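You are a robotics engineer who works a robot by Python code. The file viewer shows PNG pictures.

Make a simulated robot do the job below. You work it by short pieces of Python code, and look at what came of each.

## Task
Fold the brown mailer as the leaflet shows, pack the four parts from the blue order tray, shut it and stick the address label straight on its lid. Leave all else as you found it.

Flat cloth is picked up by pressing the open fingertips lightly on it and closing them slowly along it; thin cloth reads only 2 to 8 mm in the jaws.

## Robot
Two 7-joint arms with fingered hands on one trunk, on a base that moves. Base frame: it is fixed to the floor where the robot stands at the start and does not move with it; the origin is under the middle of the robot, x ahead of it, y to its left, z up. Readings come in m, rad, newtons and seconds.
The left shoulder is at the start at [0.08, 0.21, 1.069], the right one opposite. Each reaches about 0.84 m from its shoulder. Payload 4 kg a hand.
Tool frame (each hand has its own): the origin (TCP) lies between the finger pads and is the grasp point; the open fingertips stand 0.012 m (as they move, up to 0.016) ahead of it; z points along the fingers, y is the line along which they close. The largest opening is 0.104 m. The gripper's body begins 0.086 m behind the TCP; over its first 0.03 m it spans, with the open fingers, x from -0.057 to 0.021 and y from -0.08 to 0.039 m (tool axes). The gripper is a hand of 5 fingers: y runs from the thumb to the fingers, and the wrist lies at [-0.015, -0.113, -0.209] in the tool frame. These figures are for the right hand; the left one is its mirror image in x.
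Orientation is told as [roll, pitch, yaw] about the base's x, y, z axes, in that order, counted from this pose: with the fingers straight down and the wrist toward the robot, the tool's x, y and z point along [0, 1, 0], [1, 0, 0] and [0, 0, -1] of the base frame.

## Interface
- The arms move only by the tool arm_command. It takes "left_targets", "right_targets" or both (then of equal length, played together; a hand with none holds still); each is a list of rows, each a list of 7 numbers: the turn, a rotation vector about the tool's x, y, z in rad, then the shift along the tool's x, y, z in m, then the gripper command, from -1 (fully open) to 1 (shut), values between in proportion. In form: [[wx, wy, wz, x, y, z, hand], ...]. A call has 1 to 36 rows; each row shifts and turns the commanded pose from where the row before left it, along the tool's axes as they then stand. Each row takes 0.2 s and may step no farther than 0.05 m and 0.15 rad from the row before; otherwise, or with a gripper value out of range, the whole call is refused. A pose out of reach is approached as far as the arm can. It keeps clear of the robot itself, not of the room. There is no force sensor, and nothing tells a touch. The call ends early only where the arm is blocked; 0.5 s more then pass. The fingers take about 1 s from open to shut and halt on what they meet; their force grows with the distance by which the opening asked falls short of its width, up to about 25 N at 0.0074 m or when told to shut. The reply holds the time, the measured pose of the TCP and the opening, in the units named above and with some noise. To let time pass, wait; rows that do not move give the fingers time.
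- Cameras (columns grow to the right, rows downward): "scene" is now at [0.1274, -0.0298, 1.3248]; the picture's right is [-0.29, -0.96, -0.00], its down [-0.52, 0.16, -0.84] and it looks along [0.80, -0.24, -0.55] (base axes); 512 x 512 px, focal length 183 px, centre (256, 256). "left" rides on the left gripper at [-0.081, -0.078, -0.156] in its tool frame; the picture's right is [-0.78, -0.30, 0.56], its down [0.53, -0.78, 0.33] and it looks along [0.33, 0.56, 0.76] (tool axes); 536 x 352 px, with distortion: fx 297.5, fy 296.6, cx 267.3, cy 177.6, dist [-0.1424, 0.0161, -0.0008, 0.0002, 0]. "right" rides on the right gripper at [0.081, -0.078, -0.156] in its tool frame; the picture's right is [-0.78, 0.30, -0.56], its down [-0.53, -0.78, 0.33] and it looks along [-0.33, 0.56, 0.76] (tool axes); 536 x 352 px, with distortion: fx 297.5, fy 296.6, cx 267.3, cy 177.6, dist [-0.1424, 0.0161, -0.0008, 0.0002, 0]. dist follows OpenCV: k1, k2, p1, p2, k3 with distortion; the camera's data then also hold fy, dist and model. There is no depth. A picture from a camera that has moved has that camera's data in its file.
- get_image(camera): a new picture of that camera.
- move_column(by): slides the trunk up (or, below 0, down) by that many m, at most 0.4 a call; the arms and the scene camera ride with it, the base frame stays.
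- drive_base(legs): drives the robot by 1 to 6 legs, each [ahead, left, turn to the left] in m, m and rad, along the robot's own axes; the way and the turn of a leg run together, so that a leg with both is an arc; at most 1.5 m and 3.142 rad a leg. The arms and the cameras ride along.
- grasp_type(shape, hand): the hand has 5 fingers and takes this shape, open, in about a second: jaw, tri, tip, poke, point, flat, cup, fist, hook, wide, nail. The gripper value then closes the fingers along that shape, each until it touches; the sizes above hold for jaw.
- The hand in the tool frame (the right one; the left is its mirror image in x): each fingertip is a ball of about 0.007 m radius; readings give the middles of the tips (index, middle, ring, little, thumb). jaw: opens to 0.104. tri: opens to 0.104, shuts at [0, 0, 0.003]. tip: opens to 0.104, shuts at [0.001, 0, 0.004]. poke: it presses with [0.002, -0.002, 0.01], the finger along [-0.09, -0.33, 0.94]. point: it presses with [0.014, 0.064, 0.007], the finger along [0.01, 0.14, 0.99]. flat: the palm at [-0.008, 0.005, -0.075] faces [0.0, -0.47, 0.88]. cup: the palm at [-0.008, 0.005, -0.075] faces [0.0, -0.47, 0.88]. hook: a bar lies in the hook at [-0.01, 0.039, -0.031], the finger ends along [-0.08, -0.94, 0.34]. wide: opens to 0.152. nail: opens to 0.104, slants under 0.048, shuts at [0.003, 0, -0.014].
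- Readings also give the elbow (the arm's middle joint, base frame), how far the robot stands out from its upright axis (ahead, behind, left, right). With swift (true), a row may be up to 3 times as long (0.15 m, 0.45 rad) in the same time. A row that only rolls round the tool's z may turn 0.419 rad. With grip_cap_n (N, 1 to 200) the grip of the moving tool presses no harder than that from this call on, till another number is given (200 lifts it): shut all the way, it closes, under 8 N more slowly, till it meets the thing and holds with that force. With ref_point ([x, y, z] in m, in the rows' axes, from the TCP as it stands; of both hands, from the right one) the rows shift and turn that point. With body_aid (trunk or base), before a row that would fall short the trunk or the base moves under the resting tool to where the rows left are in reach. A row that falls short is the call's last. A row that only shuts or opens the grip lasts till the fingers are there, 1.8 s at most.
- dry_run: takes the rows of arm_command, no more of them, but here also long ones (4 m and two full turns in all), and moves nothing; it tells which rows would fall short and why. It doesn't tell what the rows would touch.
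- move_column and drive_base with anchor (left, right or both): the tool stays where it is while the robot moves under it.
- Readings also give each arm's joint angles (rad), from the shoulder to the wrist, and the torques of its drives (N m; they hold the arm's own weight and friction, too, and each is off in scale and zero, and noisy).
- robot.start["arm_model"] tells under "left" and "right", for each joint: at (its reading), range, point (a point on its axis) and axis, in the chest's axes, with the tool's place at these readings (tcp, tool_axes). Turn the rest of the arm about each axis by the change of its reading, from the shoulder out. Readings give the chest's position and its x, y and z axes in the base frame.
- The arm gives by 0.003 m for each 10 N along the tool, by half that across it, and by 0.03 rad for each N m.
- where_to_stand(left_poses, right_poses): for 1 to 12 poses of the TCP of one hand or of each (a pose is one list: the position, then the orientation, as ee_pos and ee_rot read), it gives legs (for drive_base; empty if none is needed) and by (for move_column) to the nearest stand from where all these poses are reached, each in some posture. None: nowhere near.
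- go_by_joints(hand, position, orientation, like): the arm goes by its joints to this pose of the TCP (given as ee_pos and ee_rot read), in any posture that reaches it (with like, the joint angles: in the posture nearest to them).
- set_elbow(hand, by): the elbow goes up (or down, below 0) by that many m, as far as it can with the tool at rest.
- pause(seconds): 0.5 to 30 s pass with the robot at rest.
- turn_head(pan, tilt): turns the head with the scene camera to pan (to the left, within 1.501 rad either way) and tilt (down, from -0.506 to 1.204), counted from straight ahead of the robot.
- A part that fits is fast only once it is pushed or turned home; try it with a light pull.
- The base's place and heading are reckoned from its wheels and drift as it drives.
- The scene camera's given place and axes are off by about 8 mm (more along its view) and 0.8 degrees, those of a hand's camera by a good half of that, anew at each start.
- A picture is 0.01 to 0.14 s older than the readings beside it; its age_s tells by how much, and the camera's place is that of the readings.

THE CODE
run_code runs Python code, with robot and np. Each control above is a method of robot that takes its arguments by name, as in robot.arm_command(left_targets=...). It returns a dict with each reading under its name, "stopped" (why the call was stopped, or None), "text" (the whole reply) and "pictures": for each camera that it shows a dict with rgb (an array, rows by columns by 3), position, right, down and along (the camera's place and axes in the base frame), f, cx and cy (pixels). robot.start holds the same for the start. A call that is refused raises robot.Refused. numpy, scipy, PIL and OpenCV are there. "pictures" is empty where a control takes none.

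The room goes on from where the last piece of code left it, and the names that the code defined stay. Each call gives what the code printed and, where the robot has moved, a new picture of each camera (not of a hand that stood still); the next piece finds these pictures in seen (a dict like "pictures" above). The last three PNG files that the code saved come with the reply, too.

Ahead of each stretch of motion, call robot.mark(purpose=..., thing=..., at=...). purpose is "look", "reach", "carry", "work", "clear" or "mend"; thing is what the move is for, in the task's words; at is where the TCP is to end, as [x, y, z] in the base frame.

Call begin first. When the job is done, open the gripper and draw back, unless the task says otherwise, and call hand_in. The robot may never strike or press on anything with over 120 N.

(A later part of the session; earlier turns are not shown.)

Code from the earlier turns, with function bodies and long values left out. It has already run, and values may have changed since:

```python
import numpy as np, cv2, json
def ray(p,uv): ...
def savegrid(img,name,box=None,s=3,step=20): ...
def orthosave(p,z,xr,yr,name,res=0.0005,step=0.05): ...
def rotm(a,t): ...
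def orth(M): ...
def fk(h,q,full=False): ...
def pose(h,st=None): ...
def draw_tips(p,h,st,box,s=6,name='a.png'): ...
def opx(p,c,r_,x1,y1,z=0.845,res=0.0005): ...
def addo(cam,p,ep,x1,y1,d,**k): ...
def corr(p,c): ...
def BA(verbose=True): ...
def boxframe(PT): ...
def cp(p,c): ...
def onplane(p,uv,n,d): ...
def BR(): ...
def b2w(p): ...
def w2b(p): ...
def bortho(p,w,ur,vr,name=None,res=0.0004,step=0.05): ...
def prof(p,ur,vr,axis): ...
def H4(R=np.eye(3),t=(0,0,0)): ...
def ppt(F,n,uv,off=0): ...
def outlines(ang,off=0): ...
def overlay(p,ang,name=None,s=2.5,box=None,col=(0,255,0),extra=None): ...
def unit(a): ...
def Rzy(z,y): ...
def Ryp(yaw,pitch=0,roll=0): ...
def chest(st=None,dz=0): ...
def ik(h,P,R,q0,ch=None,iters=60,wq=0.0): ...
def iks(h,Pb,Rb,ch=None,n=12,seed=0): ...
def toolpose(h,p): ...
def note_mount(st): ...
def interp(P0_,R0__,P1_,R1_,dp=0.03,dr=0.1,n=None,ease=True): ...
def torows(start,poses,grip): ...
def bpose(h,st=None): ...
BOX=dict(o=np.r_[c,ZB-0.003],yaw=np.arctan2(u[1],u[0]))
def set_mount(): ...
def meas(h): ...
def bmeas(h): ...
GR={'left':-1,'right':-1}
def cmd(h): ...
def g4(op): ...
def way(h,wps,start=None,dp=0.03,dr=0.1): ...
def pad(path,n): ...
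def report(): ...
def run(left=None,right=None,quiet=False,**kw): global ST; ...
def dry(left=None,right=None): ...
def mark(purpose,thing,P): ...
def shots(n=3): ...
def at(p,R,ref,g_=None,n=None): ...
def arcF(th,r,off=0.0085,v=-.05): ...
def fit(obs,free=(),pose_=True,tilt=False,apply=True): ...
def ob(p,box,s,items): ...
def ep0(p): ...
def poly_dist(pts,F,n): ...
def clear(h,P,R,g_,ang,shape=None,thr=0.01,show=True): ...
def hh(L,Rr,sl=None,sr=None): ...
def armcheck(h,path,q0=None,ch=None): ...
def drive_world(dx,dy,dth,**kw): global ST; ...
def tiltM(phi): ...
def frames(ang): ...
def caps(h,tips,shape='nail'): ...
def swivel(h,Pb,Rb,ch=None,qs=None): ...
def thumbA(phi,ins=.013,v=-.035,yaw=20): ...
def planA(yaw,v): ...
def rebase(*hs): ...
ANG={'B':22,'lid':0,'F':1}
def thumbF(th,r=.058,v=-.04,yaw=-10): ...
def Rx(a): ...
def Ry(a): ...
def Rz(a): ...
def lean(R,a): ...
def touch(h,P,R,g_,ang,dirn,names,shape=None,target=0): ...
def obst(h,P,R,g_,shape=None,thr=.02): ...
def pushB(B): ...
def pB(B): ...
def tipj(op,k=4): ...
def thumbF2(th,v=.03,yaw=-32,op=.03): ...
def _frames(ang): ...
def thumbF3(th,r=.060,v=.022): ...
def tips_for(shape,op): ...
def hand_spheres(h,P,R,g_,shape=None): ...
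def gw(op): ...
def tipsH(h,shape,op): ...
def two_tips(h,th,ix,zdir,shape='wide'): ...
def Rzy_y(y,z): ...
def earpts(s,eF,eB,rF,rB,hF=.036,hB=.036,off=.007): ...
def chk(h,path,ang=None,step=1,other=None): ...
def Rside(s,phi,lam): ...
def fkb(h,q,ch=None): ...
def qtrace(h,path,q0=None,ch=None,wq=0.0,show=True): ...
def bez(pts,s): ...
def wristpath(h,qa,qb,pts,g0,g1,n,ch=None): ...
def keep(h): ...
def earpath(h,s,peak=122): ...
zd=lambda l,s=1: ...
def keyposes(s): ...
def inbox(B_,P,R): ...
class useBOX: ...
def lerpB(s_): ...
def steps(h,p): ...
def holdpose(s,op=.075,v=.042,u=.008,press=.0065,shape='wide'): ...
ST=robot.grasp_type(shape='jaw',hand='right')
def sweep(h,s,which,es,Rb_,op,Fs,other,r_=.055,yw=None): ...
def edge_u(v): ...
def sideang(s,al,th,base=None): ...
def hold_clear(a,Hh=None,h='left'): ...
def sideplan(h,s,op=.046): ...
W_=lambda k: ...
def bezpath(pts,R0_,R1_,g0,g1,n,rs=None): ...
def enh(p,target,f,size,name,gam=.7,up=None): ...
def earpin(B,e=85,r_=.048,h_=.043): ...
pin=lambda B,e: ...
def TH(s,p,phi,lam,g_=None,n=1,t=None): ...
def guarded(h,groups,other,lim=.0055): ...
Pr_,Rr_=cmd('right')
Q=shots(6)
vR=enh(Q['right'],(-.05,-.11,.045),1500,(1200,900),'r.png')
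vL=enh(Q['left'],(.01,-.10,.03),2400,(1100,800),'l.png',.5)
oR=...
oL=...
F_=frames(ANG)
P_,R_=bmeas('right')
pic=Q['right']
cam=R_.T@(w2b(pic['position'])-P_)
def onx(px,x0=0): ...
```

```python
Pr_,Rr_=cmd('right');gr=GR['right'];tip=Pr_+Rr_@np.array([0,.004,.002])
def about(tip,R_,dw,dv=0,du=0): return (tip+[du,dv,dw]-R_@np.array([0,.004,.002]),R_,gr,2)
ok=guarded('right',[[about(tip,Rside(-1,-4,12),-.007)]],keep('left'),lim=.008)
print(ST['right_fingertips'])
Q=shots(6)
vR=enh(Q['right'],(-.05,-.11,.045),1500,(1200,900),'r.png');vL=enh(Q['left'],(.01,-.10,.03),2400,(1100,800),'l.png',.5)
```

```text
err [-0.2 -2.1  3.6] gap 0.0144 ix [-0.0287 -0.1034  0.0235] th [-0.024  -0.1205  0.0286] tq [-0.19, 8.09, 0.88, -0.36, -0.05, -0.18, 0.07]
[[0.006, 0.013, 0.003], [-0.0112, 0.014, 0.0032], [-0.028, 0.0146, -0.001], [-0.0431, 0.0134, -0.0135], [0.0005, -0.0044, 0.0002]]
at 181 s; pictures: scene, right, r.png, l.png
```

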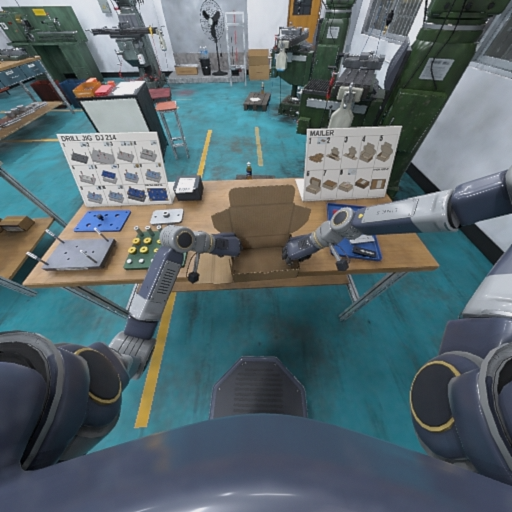

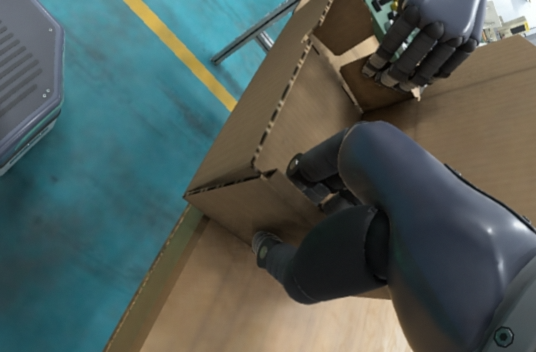

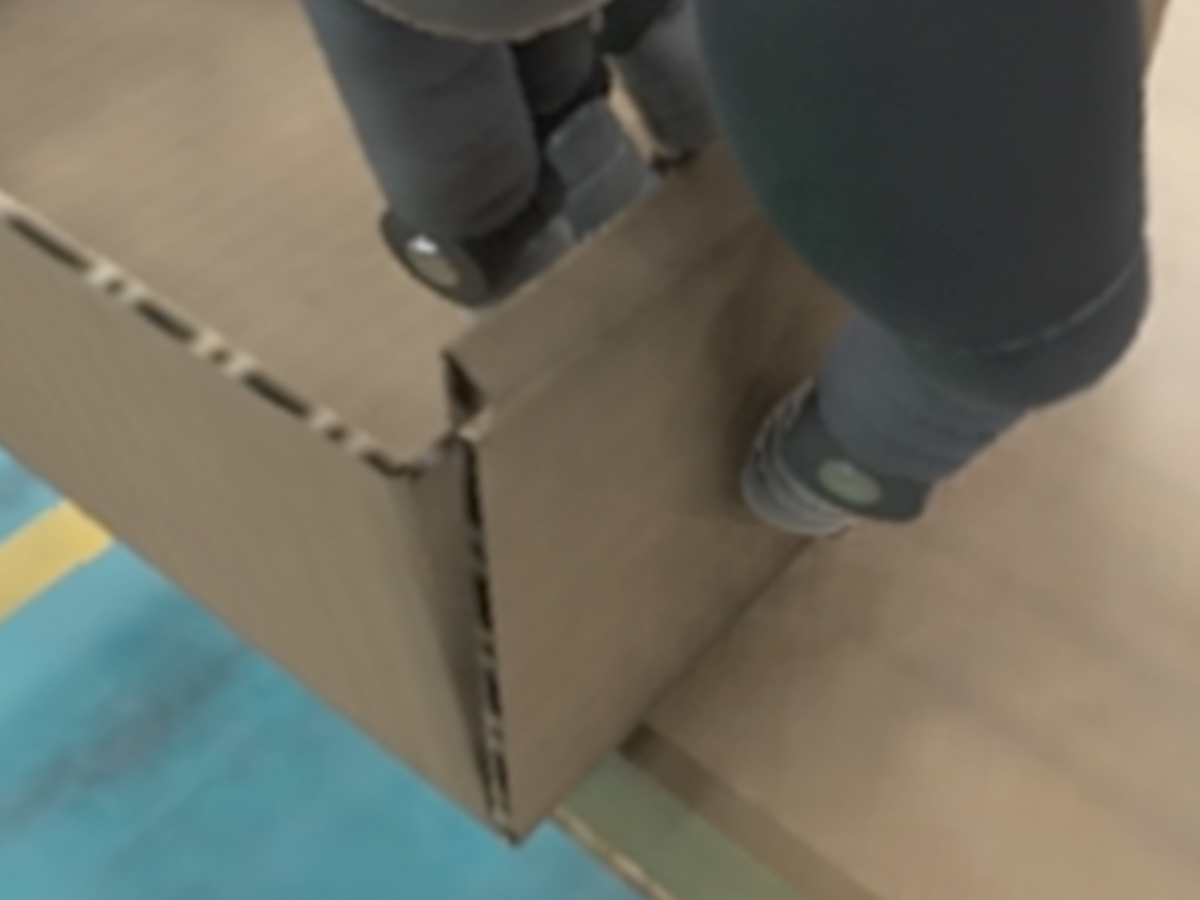

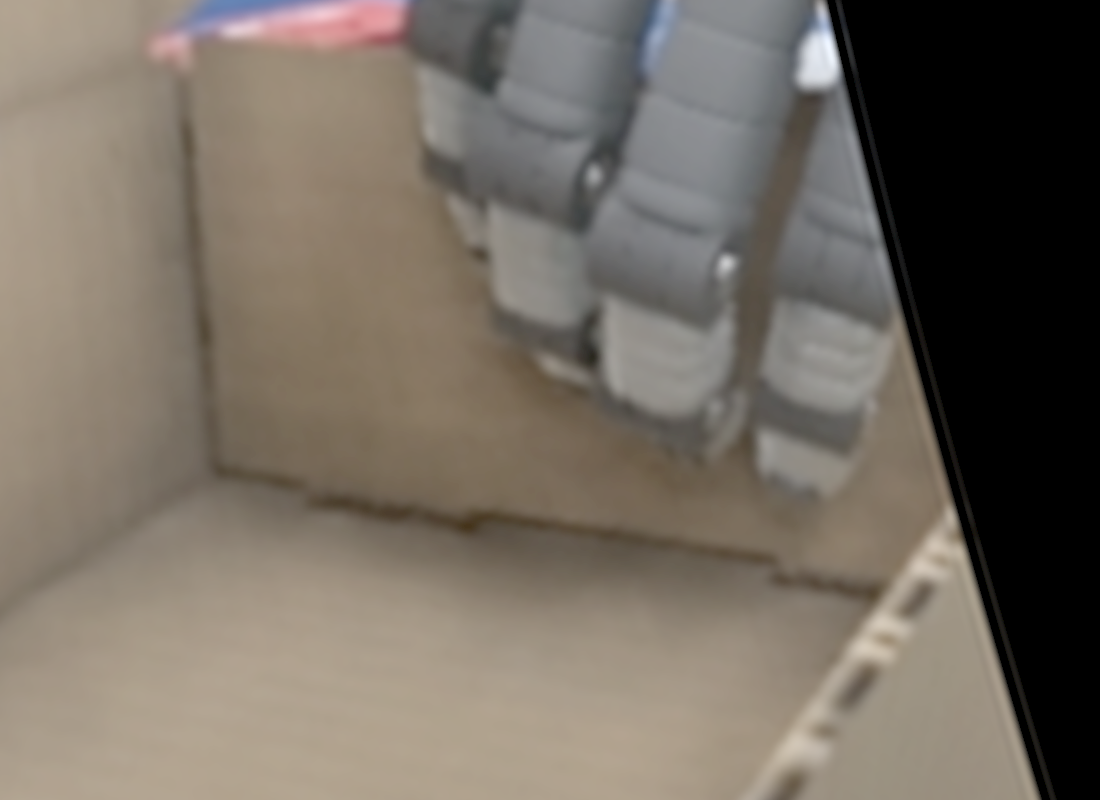

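```python
Pr_,Rr_=cmd('right')
ok=guarded('right',[[(Pr_+[0,.003,.005],Rr_,g4(.02),1),(Pr_+[0,.005,.006],Rr_,g4(.026),2)]],keep('left'),lim=.008)
print(ST['right_fingertips'])
Q=shots(6)
vR=enh(Q['right'],(-.05,-.11,.045),1500,(1200,900),'r.png');vL=enh(Q['left'],(.01,-.10,.03),2400,(1100,800),'l.png',.5)
```

```text
err [ 0.7 -0.6 -2. ] gap 0.026 ix [-0.0278 -0.0903  0.0229] th [-0.0239 -0.1216  0.0304] tq [0.03, 11.1, 3.3, -0.74, 0.36, -0.02, 0.06]
[[0.006, 0.0196, 0.0035], [-0.0106, 0.0203, 0.003], [-0.0283, 0.0177, -0.0011], [-0.0432, 0.0177, -0.0131], [0.001, -0.0121, -0.0009]]
at 182 s; pictures: scene, right, r.png, l.png
```

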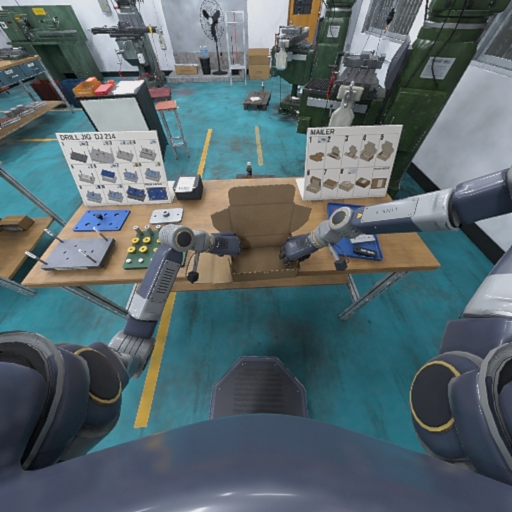

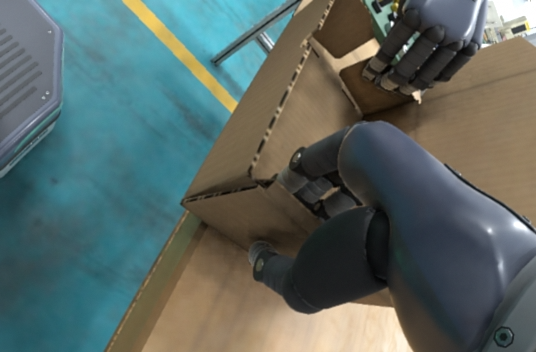

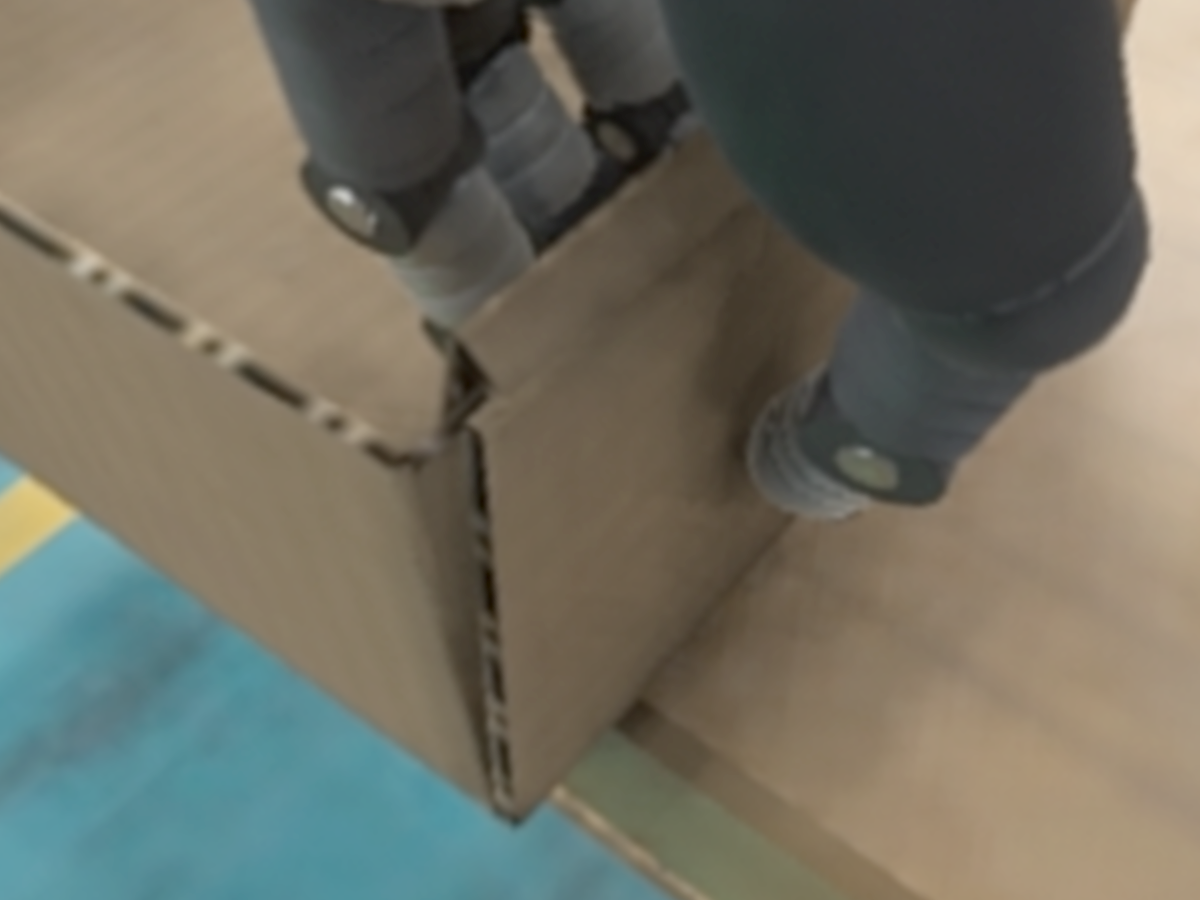

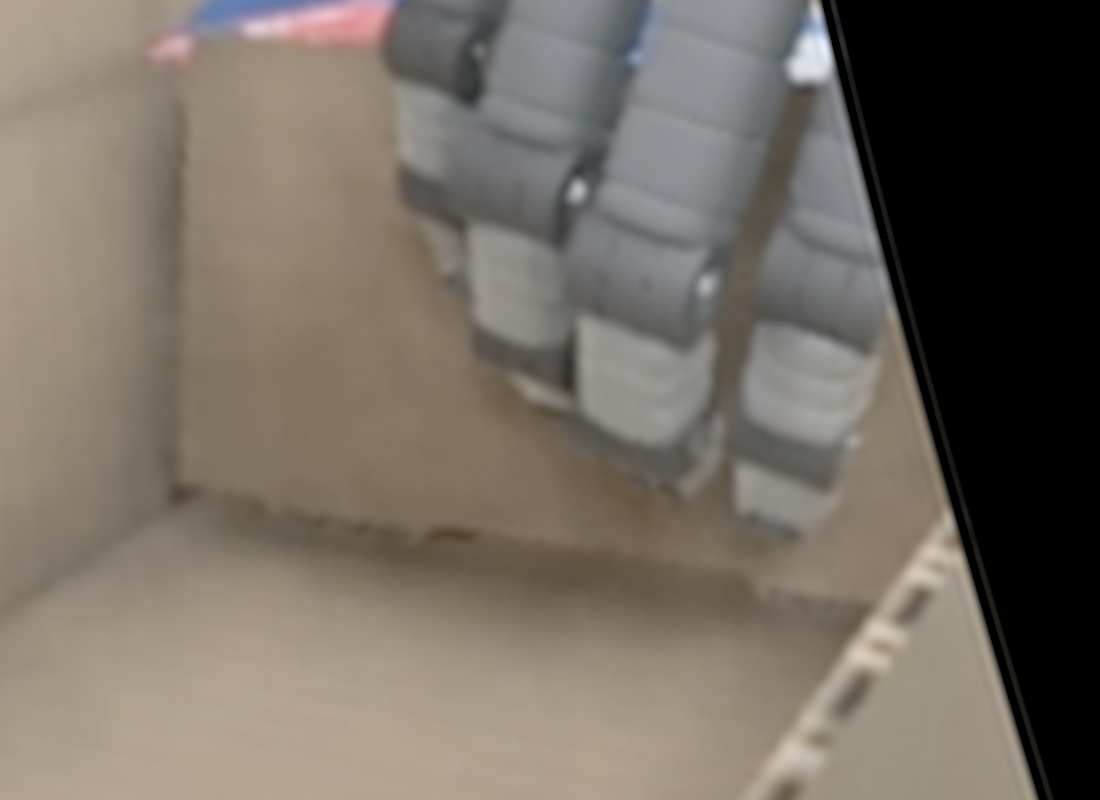

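```python
tl=np.array(ST['right_fingertips']);Pm,Rm=bmeas('right');bias=Pm-cmd('right')[0];print(bias)
def tilt_pose(phi,wix,lam=12,vth=-.1228,u=-.024):
    R_=Rside(-1,phi,lam);th=R_@tl[4];ix=R_@tl[0];P=np.array([u-th[0],vth-th[1],wix-ix[2]]);return P-bias,R_,GR['right']
wp=[(*tilt_pose(phi,w),1) for phi,w in[(-9,.032),(-16,.039),(-23,.042),(-30,.042),(-36,.041)]]
for w in wp: print(np.round(w[0]+bias+w[1]@tl[0],4),np.round(w[0]+bias+w[1]@tl[4],4),hh((*bmeas('left'),GR['left']),w[:3]))
p=way('right',wp+[(*tilt_pose(-36,.022),3)]);print(steps('right',p));dry(keep('left'),p);qtrace('right',p[-4:]);
```

```text
[ 0.0006603  -0.00058662 -0.00202628]
[-0.028  -0.0923  0.032 ] [-0.024  -0.1228  0.0422] 132
[-0.028  -0.0938  0.039 ] [-0.024  -0.1228  0.0529] 124
[-0.028  -0.0957  0.042 ] [-0.024  -0.1228  0.0593] 115
[-0.028 -0.098  0.042] [-0.024  -0.1228  0.0625] 107
[-0.028  -0.1003  0.041 ] [-0.024  -0.1228  0.064 ] 101
(np.float64(0.011), np.float64(0.122))
every row is in reach
left 
0 [ 0.11  2.05 -2.56  1.56 -0.96  0.61  2.31] e 0.000 [-0.19 -0.22  0.52]
1 [ 0.11  2.04 -2.57  1.56 -0.97  0.6   2.32] e 0.000 [-0.18 -0.22  0.52]
2 [ 0.11  2.02 -2.57  1.55 -1.    0.59  2.33] e 0.000 [-0.18 -0.22  0.51]
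3 [ 0.11  2.   -2.57  1.54 -1.02  0.59  2.35] e 0.000 [-0.18 -0.22  0.51]
at 182 s; pictures: scene
```

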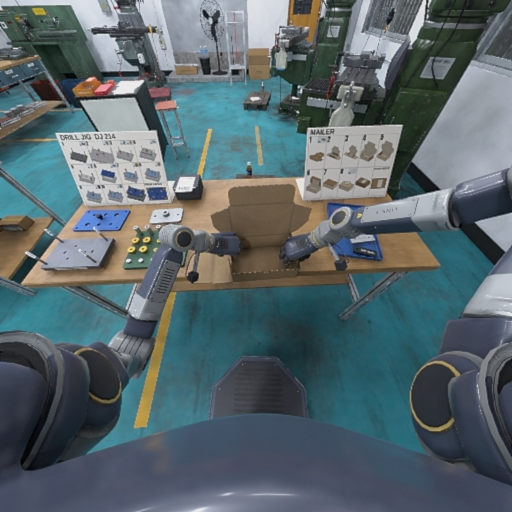

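```python
mark('mend','right inner wall, tabs into the slots',wp[3][0])
ok=guarded('right',[wp[:4]],keep('left'),lim=.008)
print(ST['right_fingertips'])
Q=shots(6)
vR=enh(Q['right'],(-.04,-.11,.06),1300,(1200,900),'r.png',.6);vL=enh(Q['left'],(.01,-.10,.045),1900,(1100,800),'l.png',.5)
```

```text
err [-0.2 -1.  -0.7] gap 0.026 ix [-0.0299 -0.0992  0.0442] th [-0.0246 -0.1225  0.0619] tq [1.28, 11.15, 4.01, -0.56, -0.03, 0.09, 0.01]
[[0.007, 0.0185, 0.0029], [-0.0114, 0.0192, 0.0028], [-0.0283, 0.0177, -0.0011], [-0.0424, 0.0198, -0.0134], [0.0009, -0.0105, 0.0003]]
at 185 s; pictures: scene, right, r.png, l.png
```

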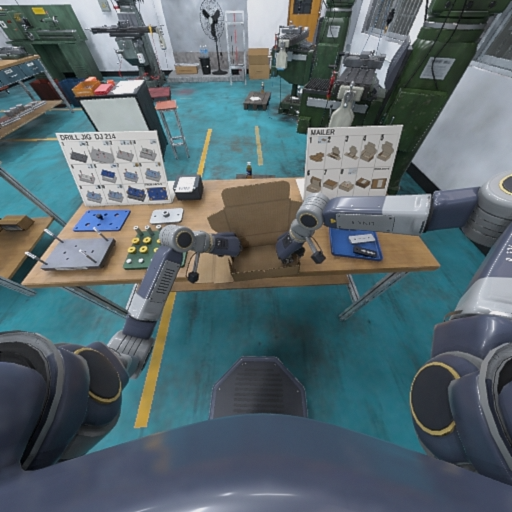

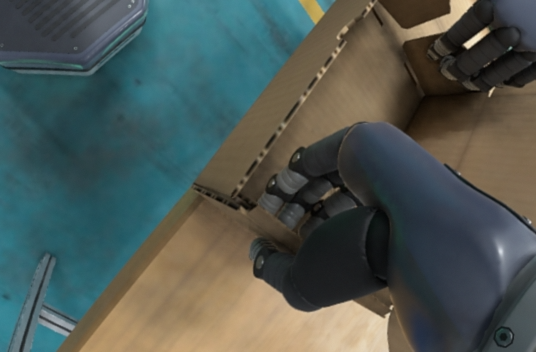

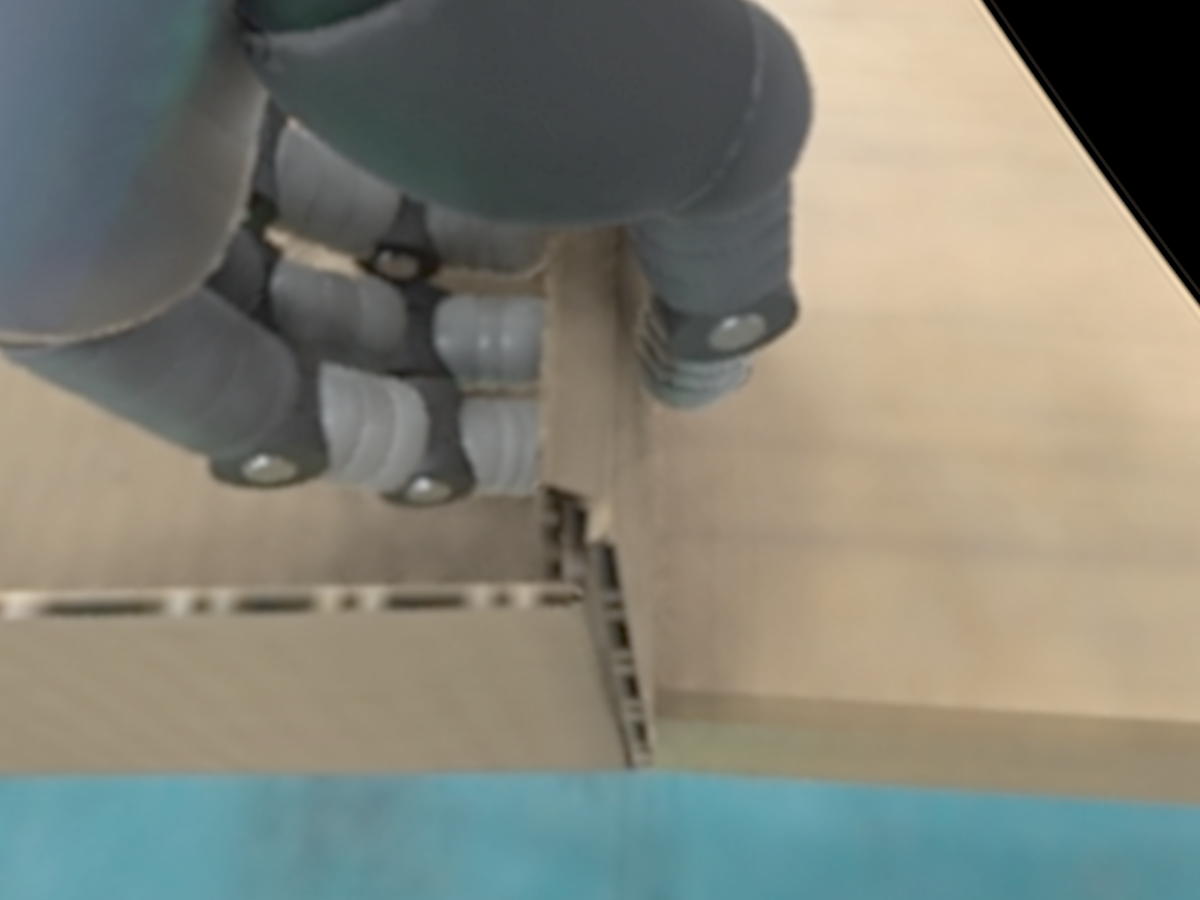

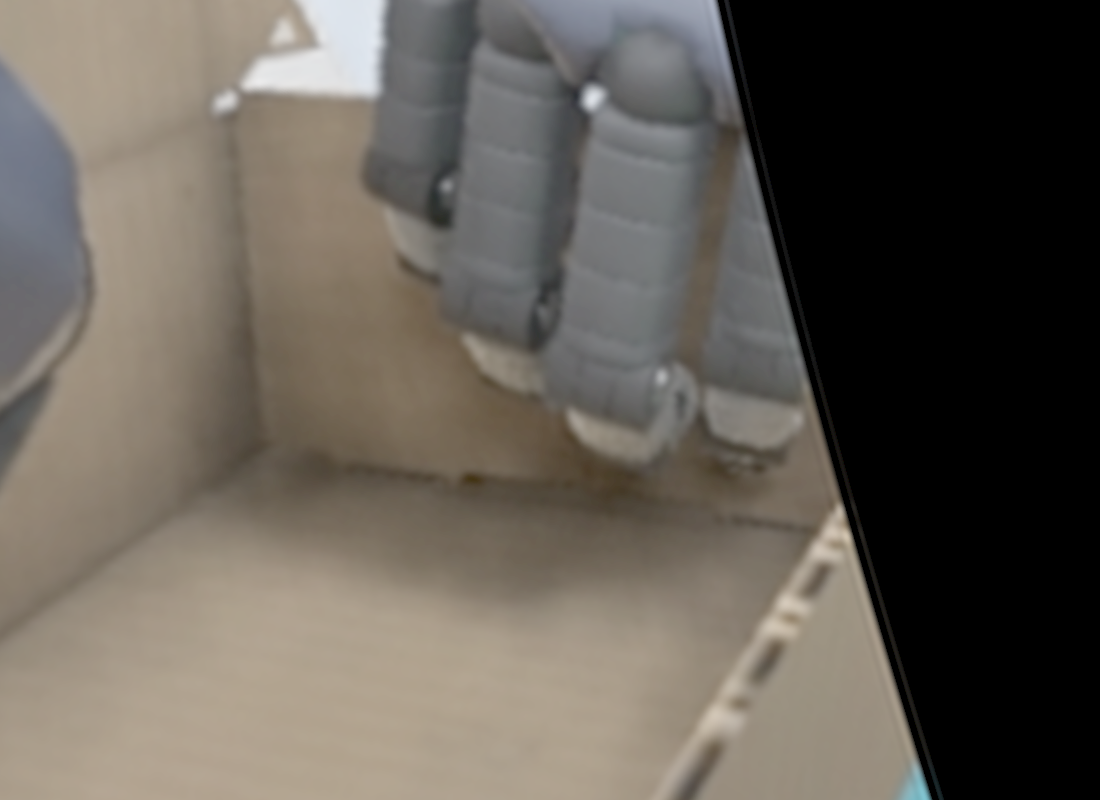

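```python
Pr_,Rr_=cmd('right')
ok=guarded('right',[[(Pr_+[0,-.001,-.011],Rr_,g4(.021),3)],[(Pr_+[0,-.001,-.016],Rr_,g4(.021),2)]],keep('left'),lim=.006)
print(ST['right_fingertips'])
Q=shots(6)
vR=enh(Q['right'],(-.04,-.11,.06),1300,(1200,900),'r.png',.6);vL=enh(Q['left'],(.01,-.10,.045),1900,(1100,800),'l.png',.5)
```

```text
err [ 0.5 -0.8 -1.4] gap 0.021 ix [-0.0276 -0.1007  0.0314] th [-0.0222 -0.1305  0.0518] tq [0.4, 11.5, 3.93, -0.55, -0.18, 0.21, 0.09]
err [ 1.2 -0.8 -0.6] gap 0.0205 ix [-0.0275 -0.1014  0.0285] th [-0.0223 -0.1319  0.0475] tq [0.55, 11.52, 3.48, -0.6, -0.2, 0.16, 0.07]
[[0.0062, 0.0172, 0.0037], [-0.0114, 0.0171, 0.0044], [-0.0274, 0.0173, -0.0001], [-0.0424, 0.0198, -0.0118], [0.0007, -0.0187, 0.0035]]
at 187 s; pictures: scene, right, r.png, l.png
```

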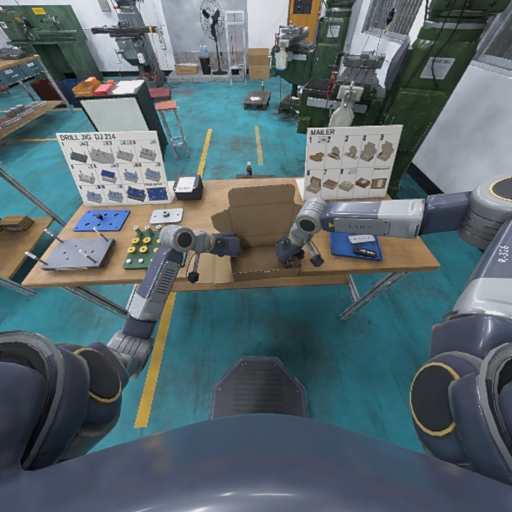

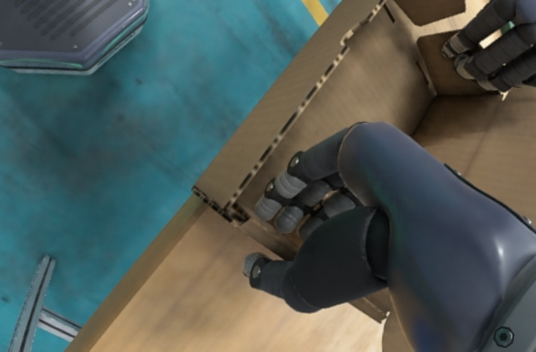

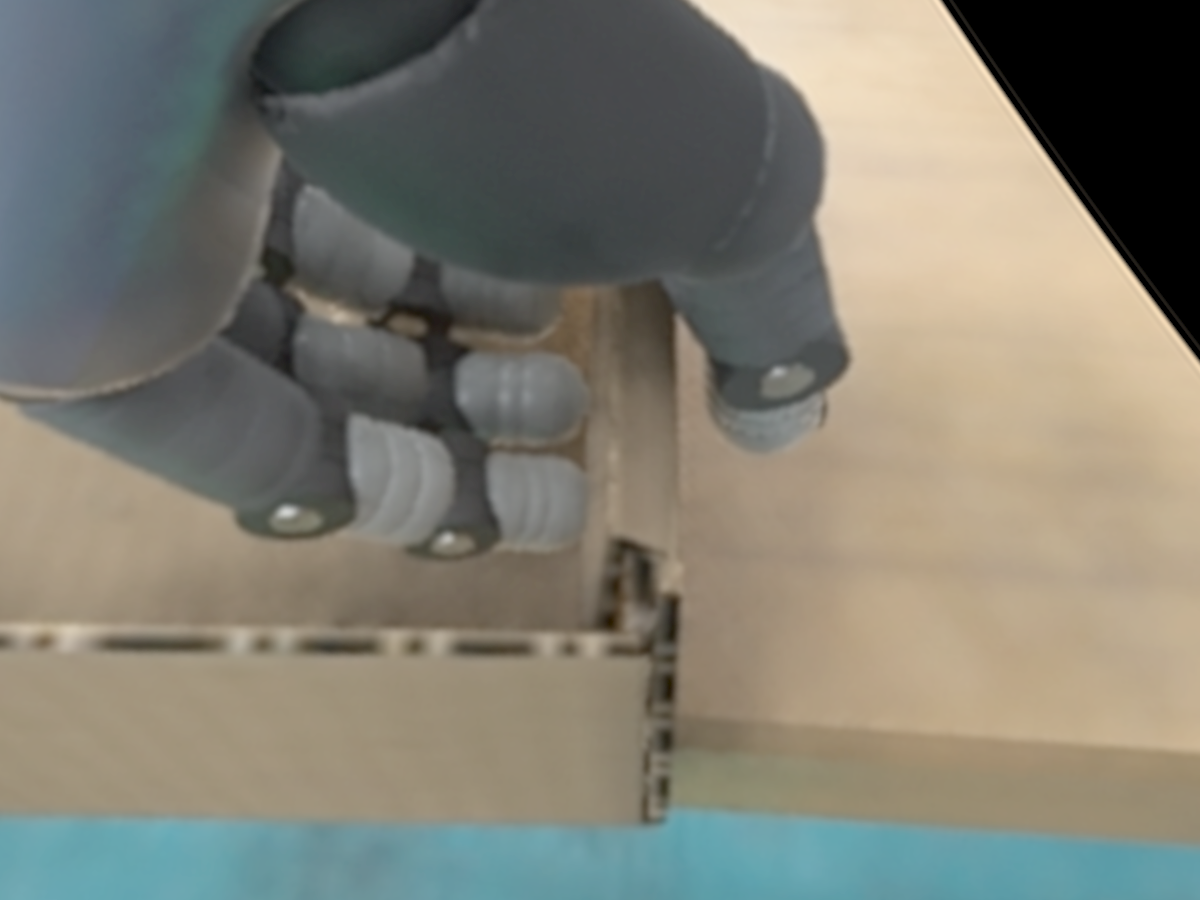

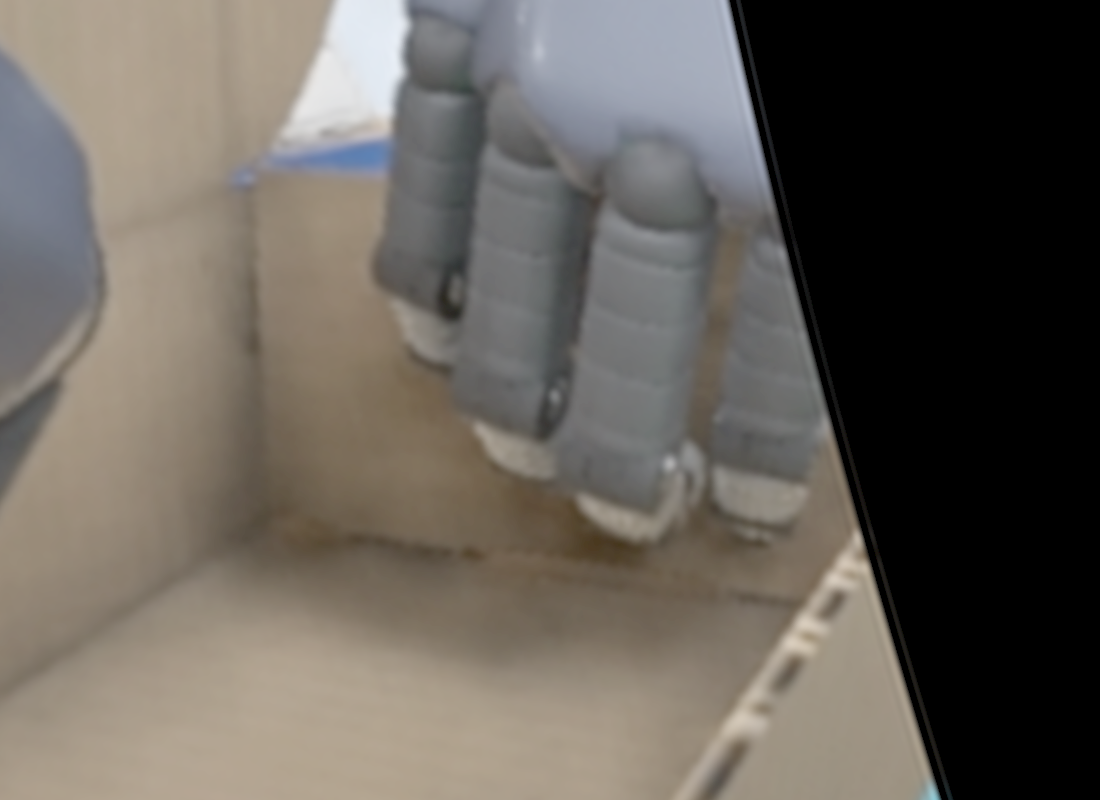

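```python
Pr_,Rr_=cmd('right')
ok=guarded('right',[[(Pr_+[0,0,-.001],Rr_,g4(.011),2),(Pr_+[0,0,-.005],Rr_,g4(.011),2)]],keep('left'),lim=.006)
print(ST['right_fingertips'])
Q=shots(6)
vR=enh(Q['right'],(-.04,-.11,.06),1300,(1200,900),'r.png',.6);vL=enh(Q['left'],(.01,-.10,.045),1900,(1100,800),'l.png',.5)
```

```text
err [-1.7 -1.5 -1.5] gap 0.0182 ix [-0.0303 -0.1044  0.0236] th [-0.0256 -0.1254  0.0405] tq [0.09, 10.26, 4.11, 0.08, 0.03, -0.26, 0.04]
[[0.0061, 0.0146, 0.0041], [-0.0112, 0.0142, 0.003], [-0.0278, 0.0111, 0.0001], [-0.0424, 0.0111, -0.0121], [0.0005, -0.012, 0.0008]]
at 188 s; pictures: scene, right, r.png, l.png
```

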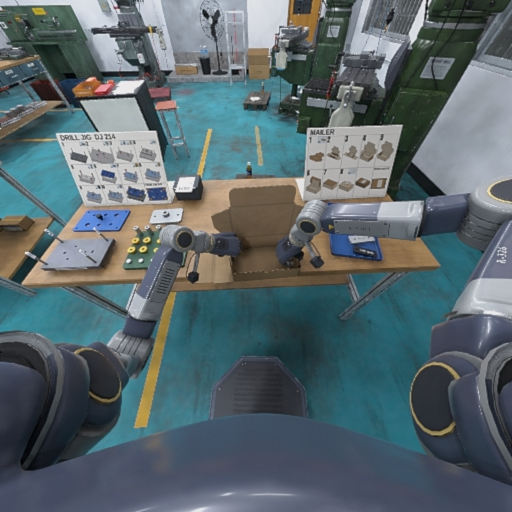

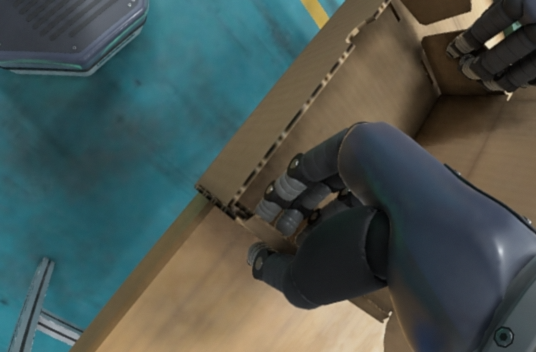

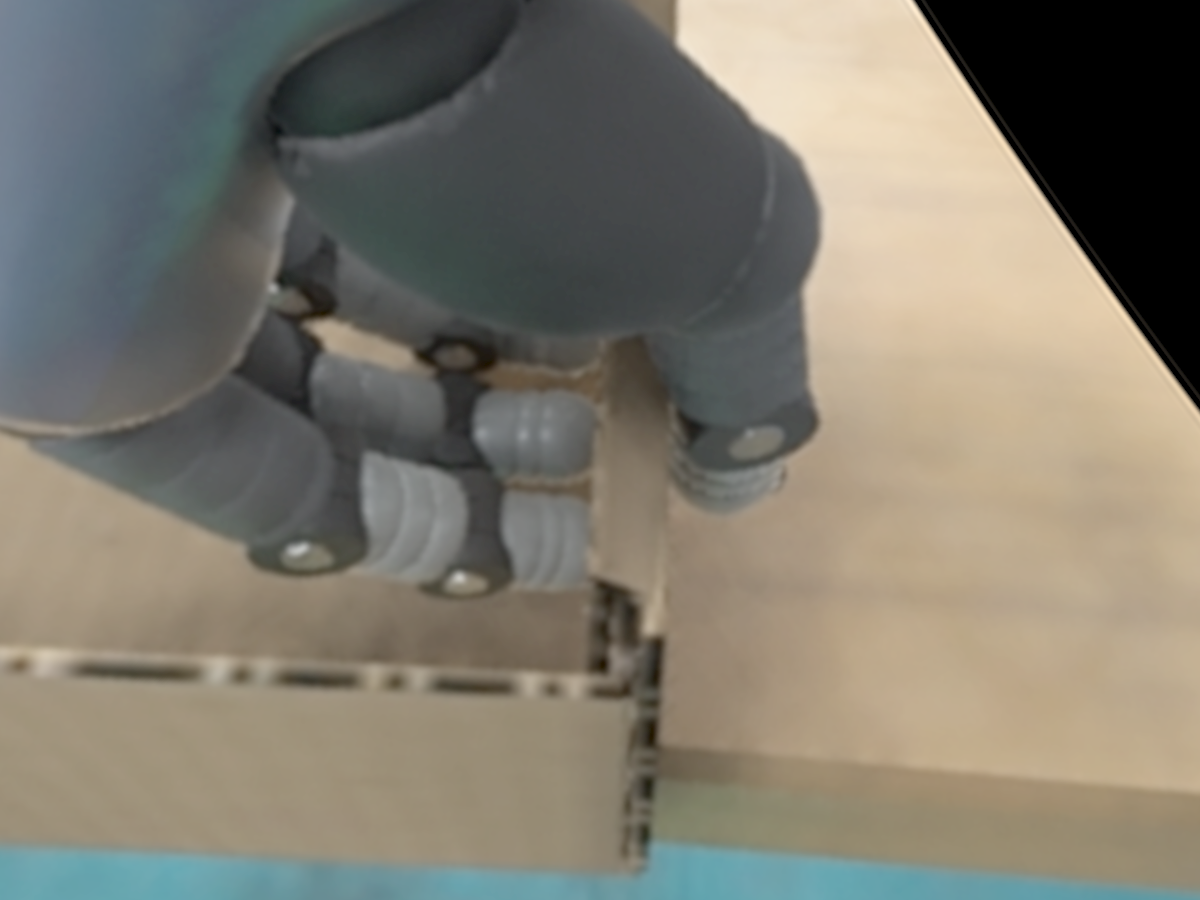

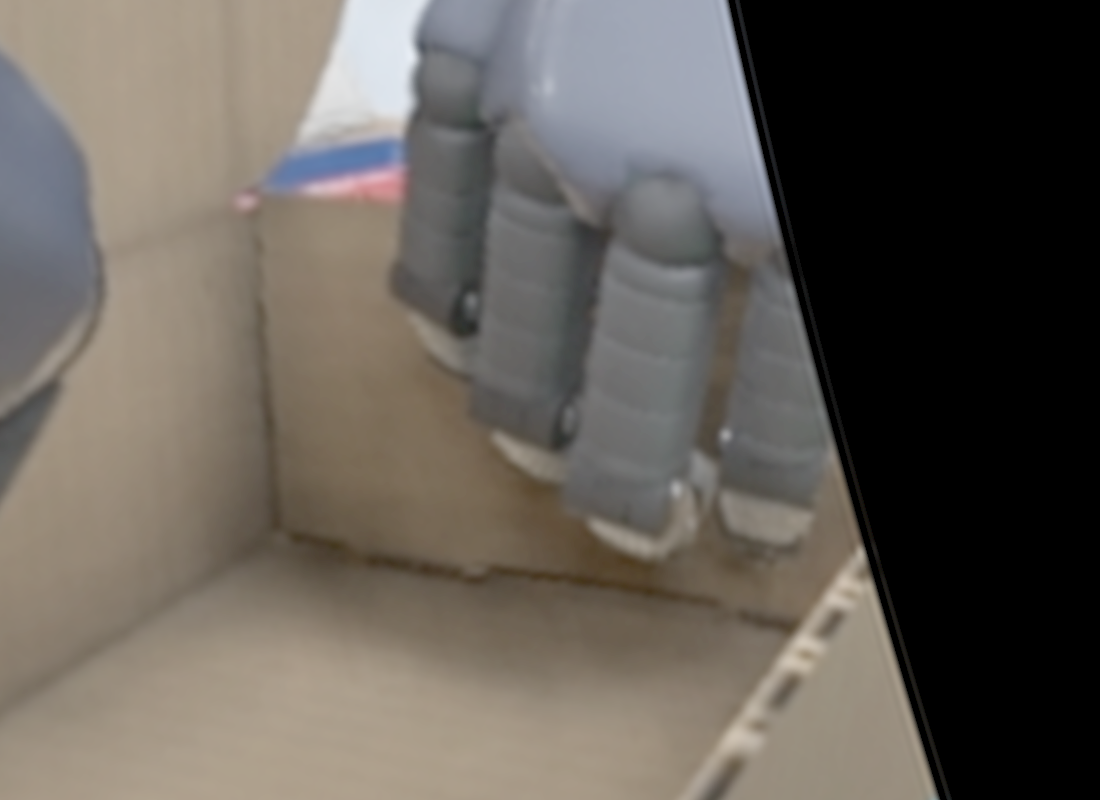

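```python
Pr_,Rr_=cmd('right');gr=GR['right']
ok=guarded('right',[[(Pr_+[0,0,-.005],Rr_,gr,1)],[(Pr_+[0,0,-.010],Rr_,gr,1)]],keep('left'),lim=.006)
print(ST['right_fingertips'])
Q=shots(6)
vR=enh(Q['right'],(-.04,-.11,.06),1300,(1200,900),'r.png',.6);vL=enh(Q['left'],(.01,-.10,.045),1900,(1100,800),'l.png',.5)
```

```text
err [-0.3 -1.   2.5] gap 0.0181 ix [-0.0288 -0.1047  0.0244] th [-0.0241 -0.125   0.0394] tq [-0.35, 7.54, 2.14, -0.05, -0.03, -0.39, 0.08]
err [ 0.9 -0.4  6.1] gap 0.018 ix [-0.0272 -0.1045  0.0239] th [-0.0229 -0.1244  0.0379] tq [-1.09, 5.1, -0.28, 0.16, 0.26, -0.31, 0.15]
HALT
[[0.0054, 0.0122, 0.0026], [-0.0116, 0.0117, 0.0024], [-0.0263, 0.008, -0.0002], [-0.0424, 0.0111, -0.0121], [0.0005, -0.012, 0.0008]]
at 189 s; pictures: scene, right, r.png, l.png
```

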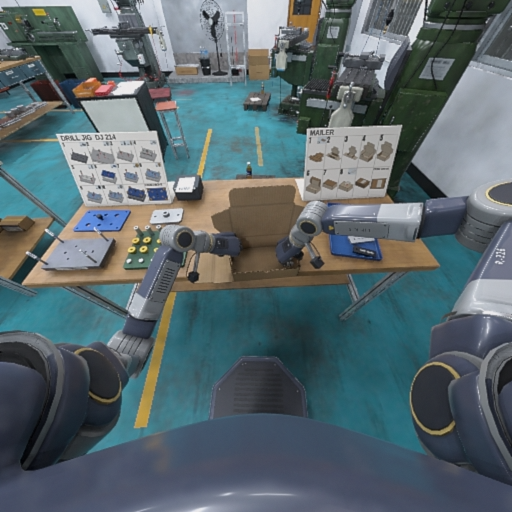

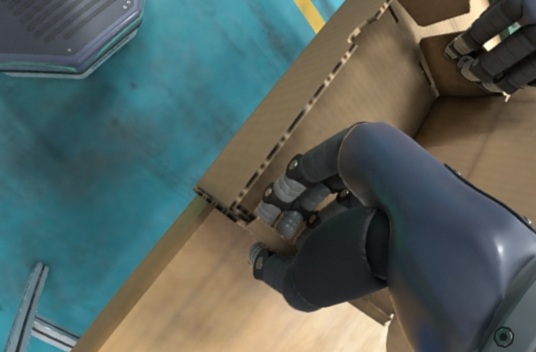

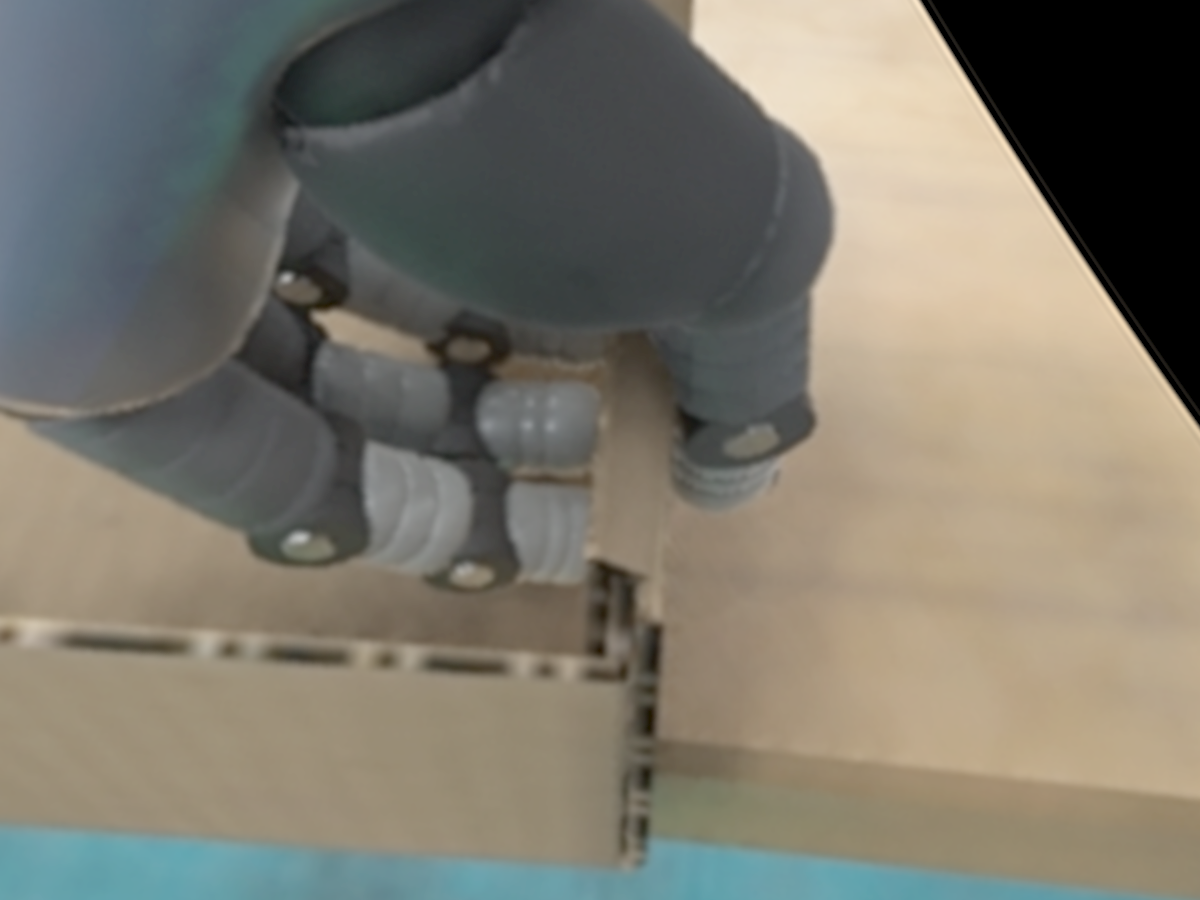

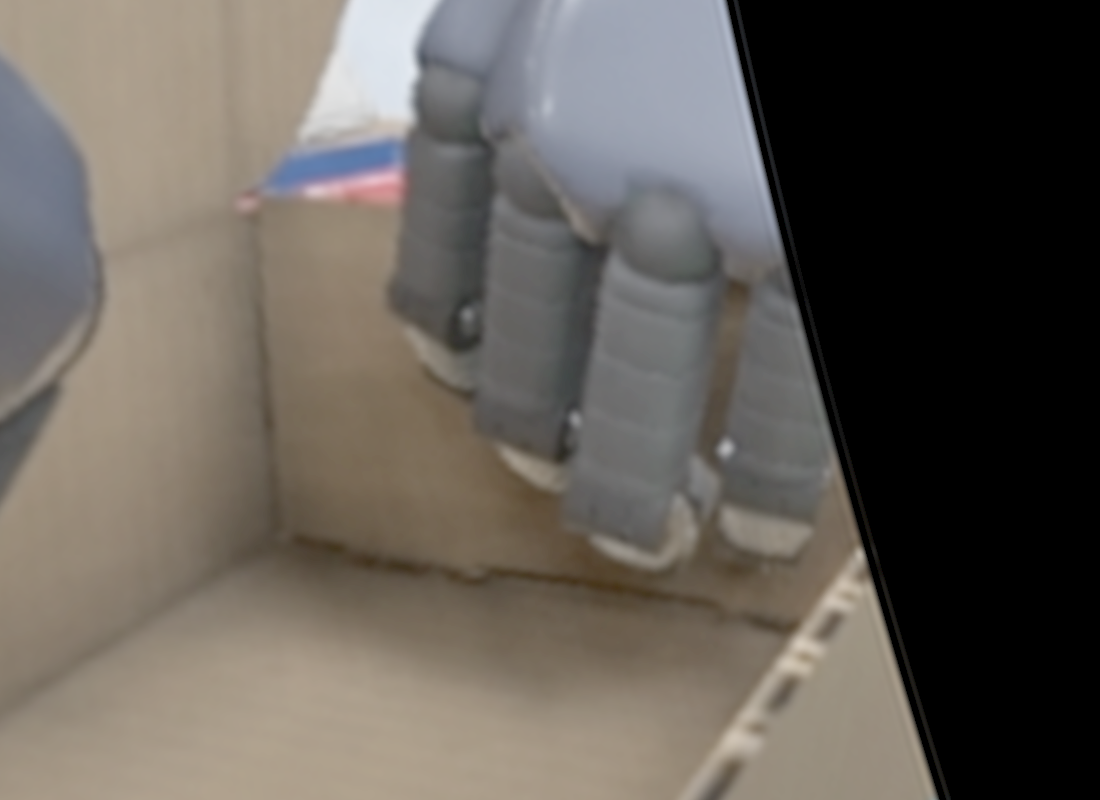

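```python
Pr_,Rr_=cmd('right')
ok=guarded('right',[[(Pr_+[0,0,.002],Rr_,g4(.017),1),(Pr_,Rr_,g4(.017),2)]],keep('left'),lim=.009)
print(ST['right_fingertips'])
Q=shots(6)
vR=enh(Q['right'],(-.04,-.11,.06),1300,(1200,900),'r.png',.6);vL=enh(Q['left'],(.01,-.10,.045),1900,(1100,800),'l.png',.5)
```

```text
err [ 0.  -1.3  2.4] gap 0.0178 ix [-0.0289 -0.1035  0.018 ] th [-0.0231 -0.1309  0.035 ] tq [-0.71, 9.43, 2.55, -0.31, 0.04, -0.02, 0.16]
[[0.0063, 0.015, 0.0033], [-0.0107, 0.0145, 0.0038], [-0.0278, 0.0101, 0.0006], [-0.0424, 0.0111, -0.0121], [0.0002, -0.0172, 0.0031]]
at 191 s; pictures: scene, right, r.png, l.png
```

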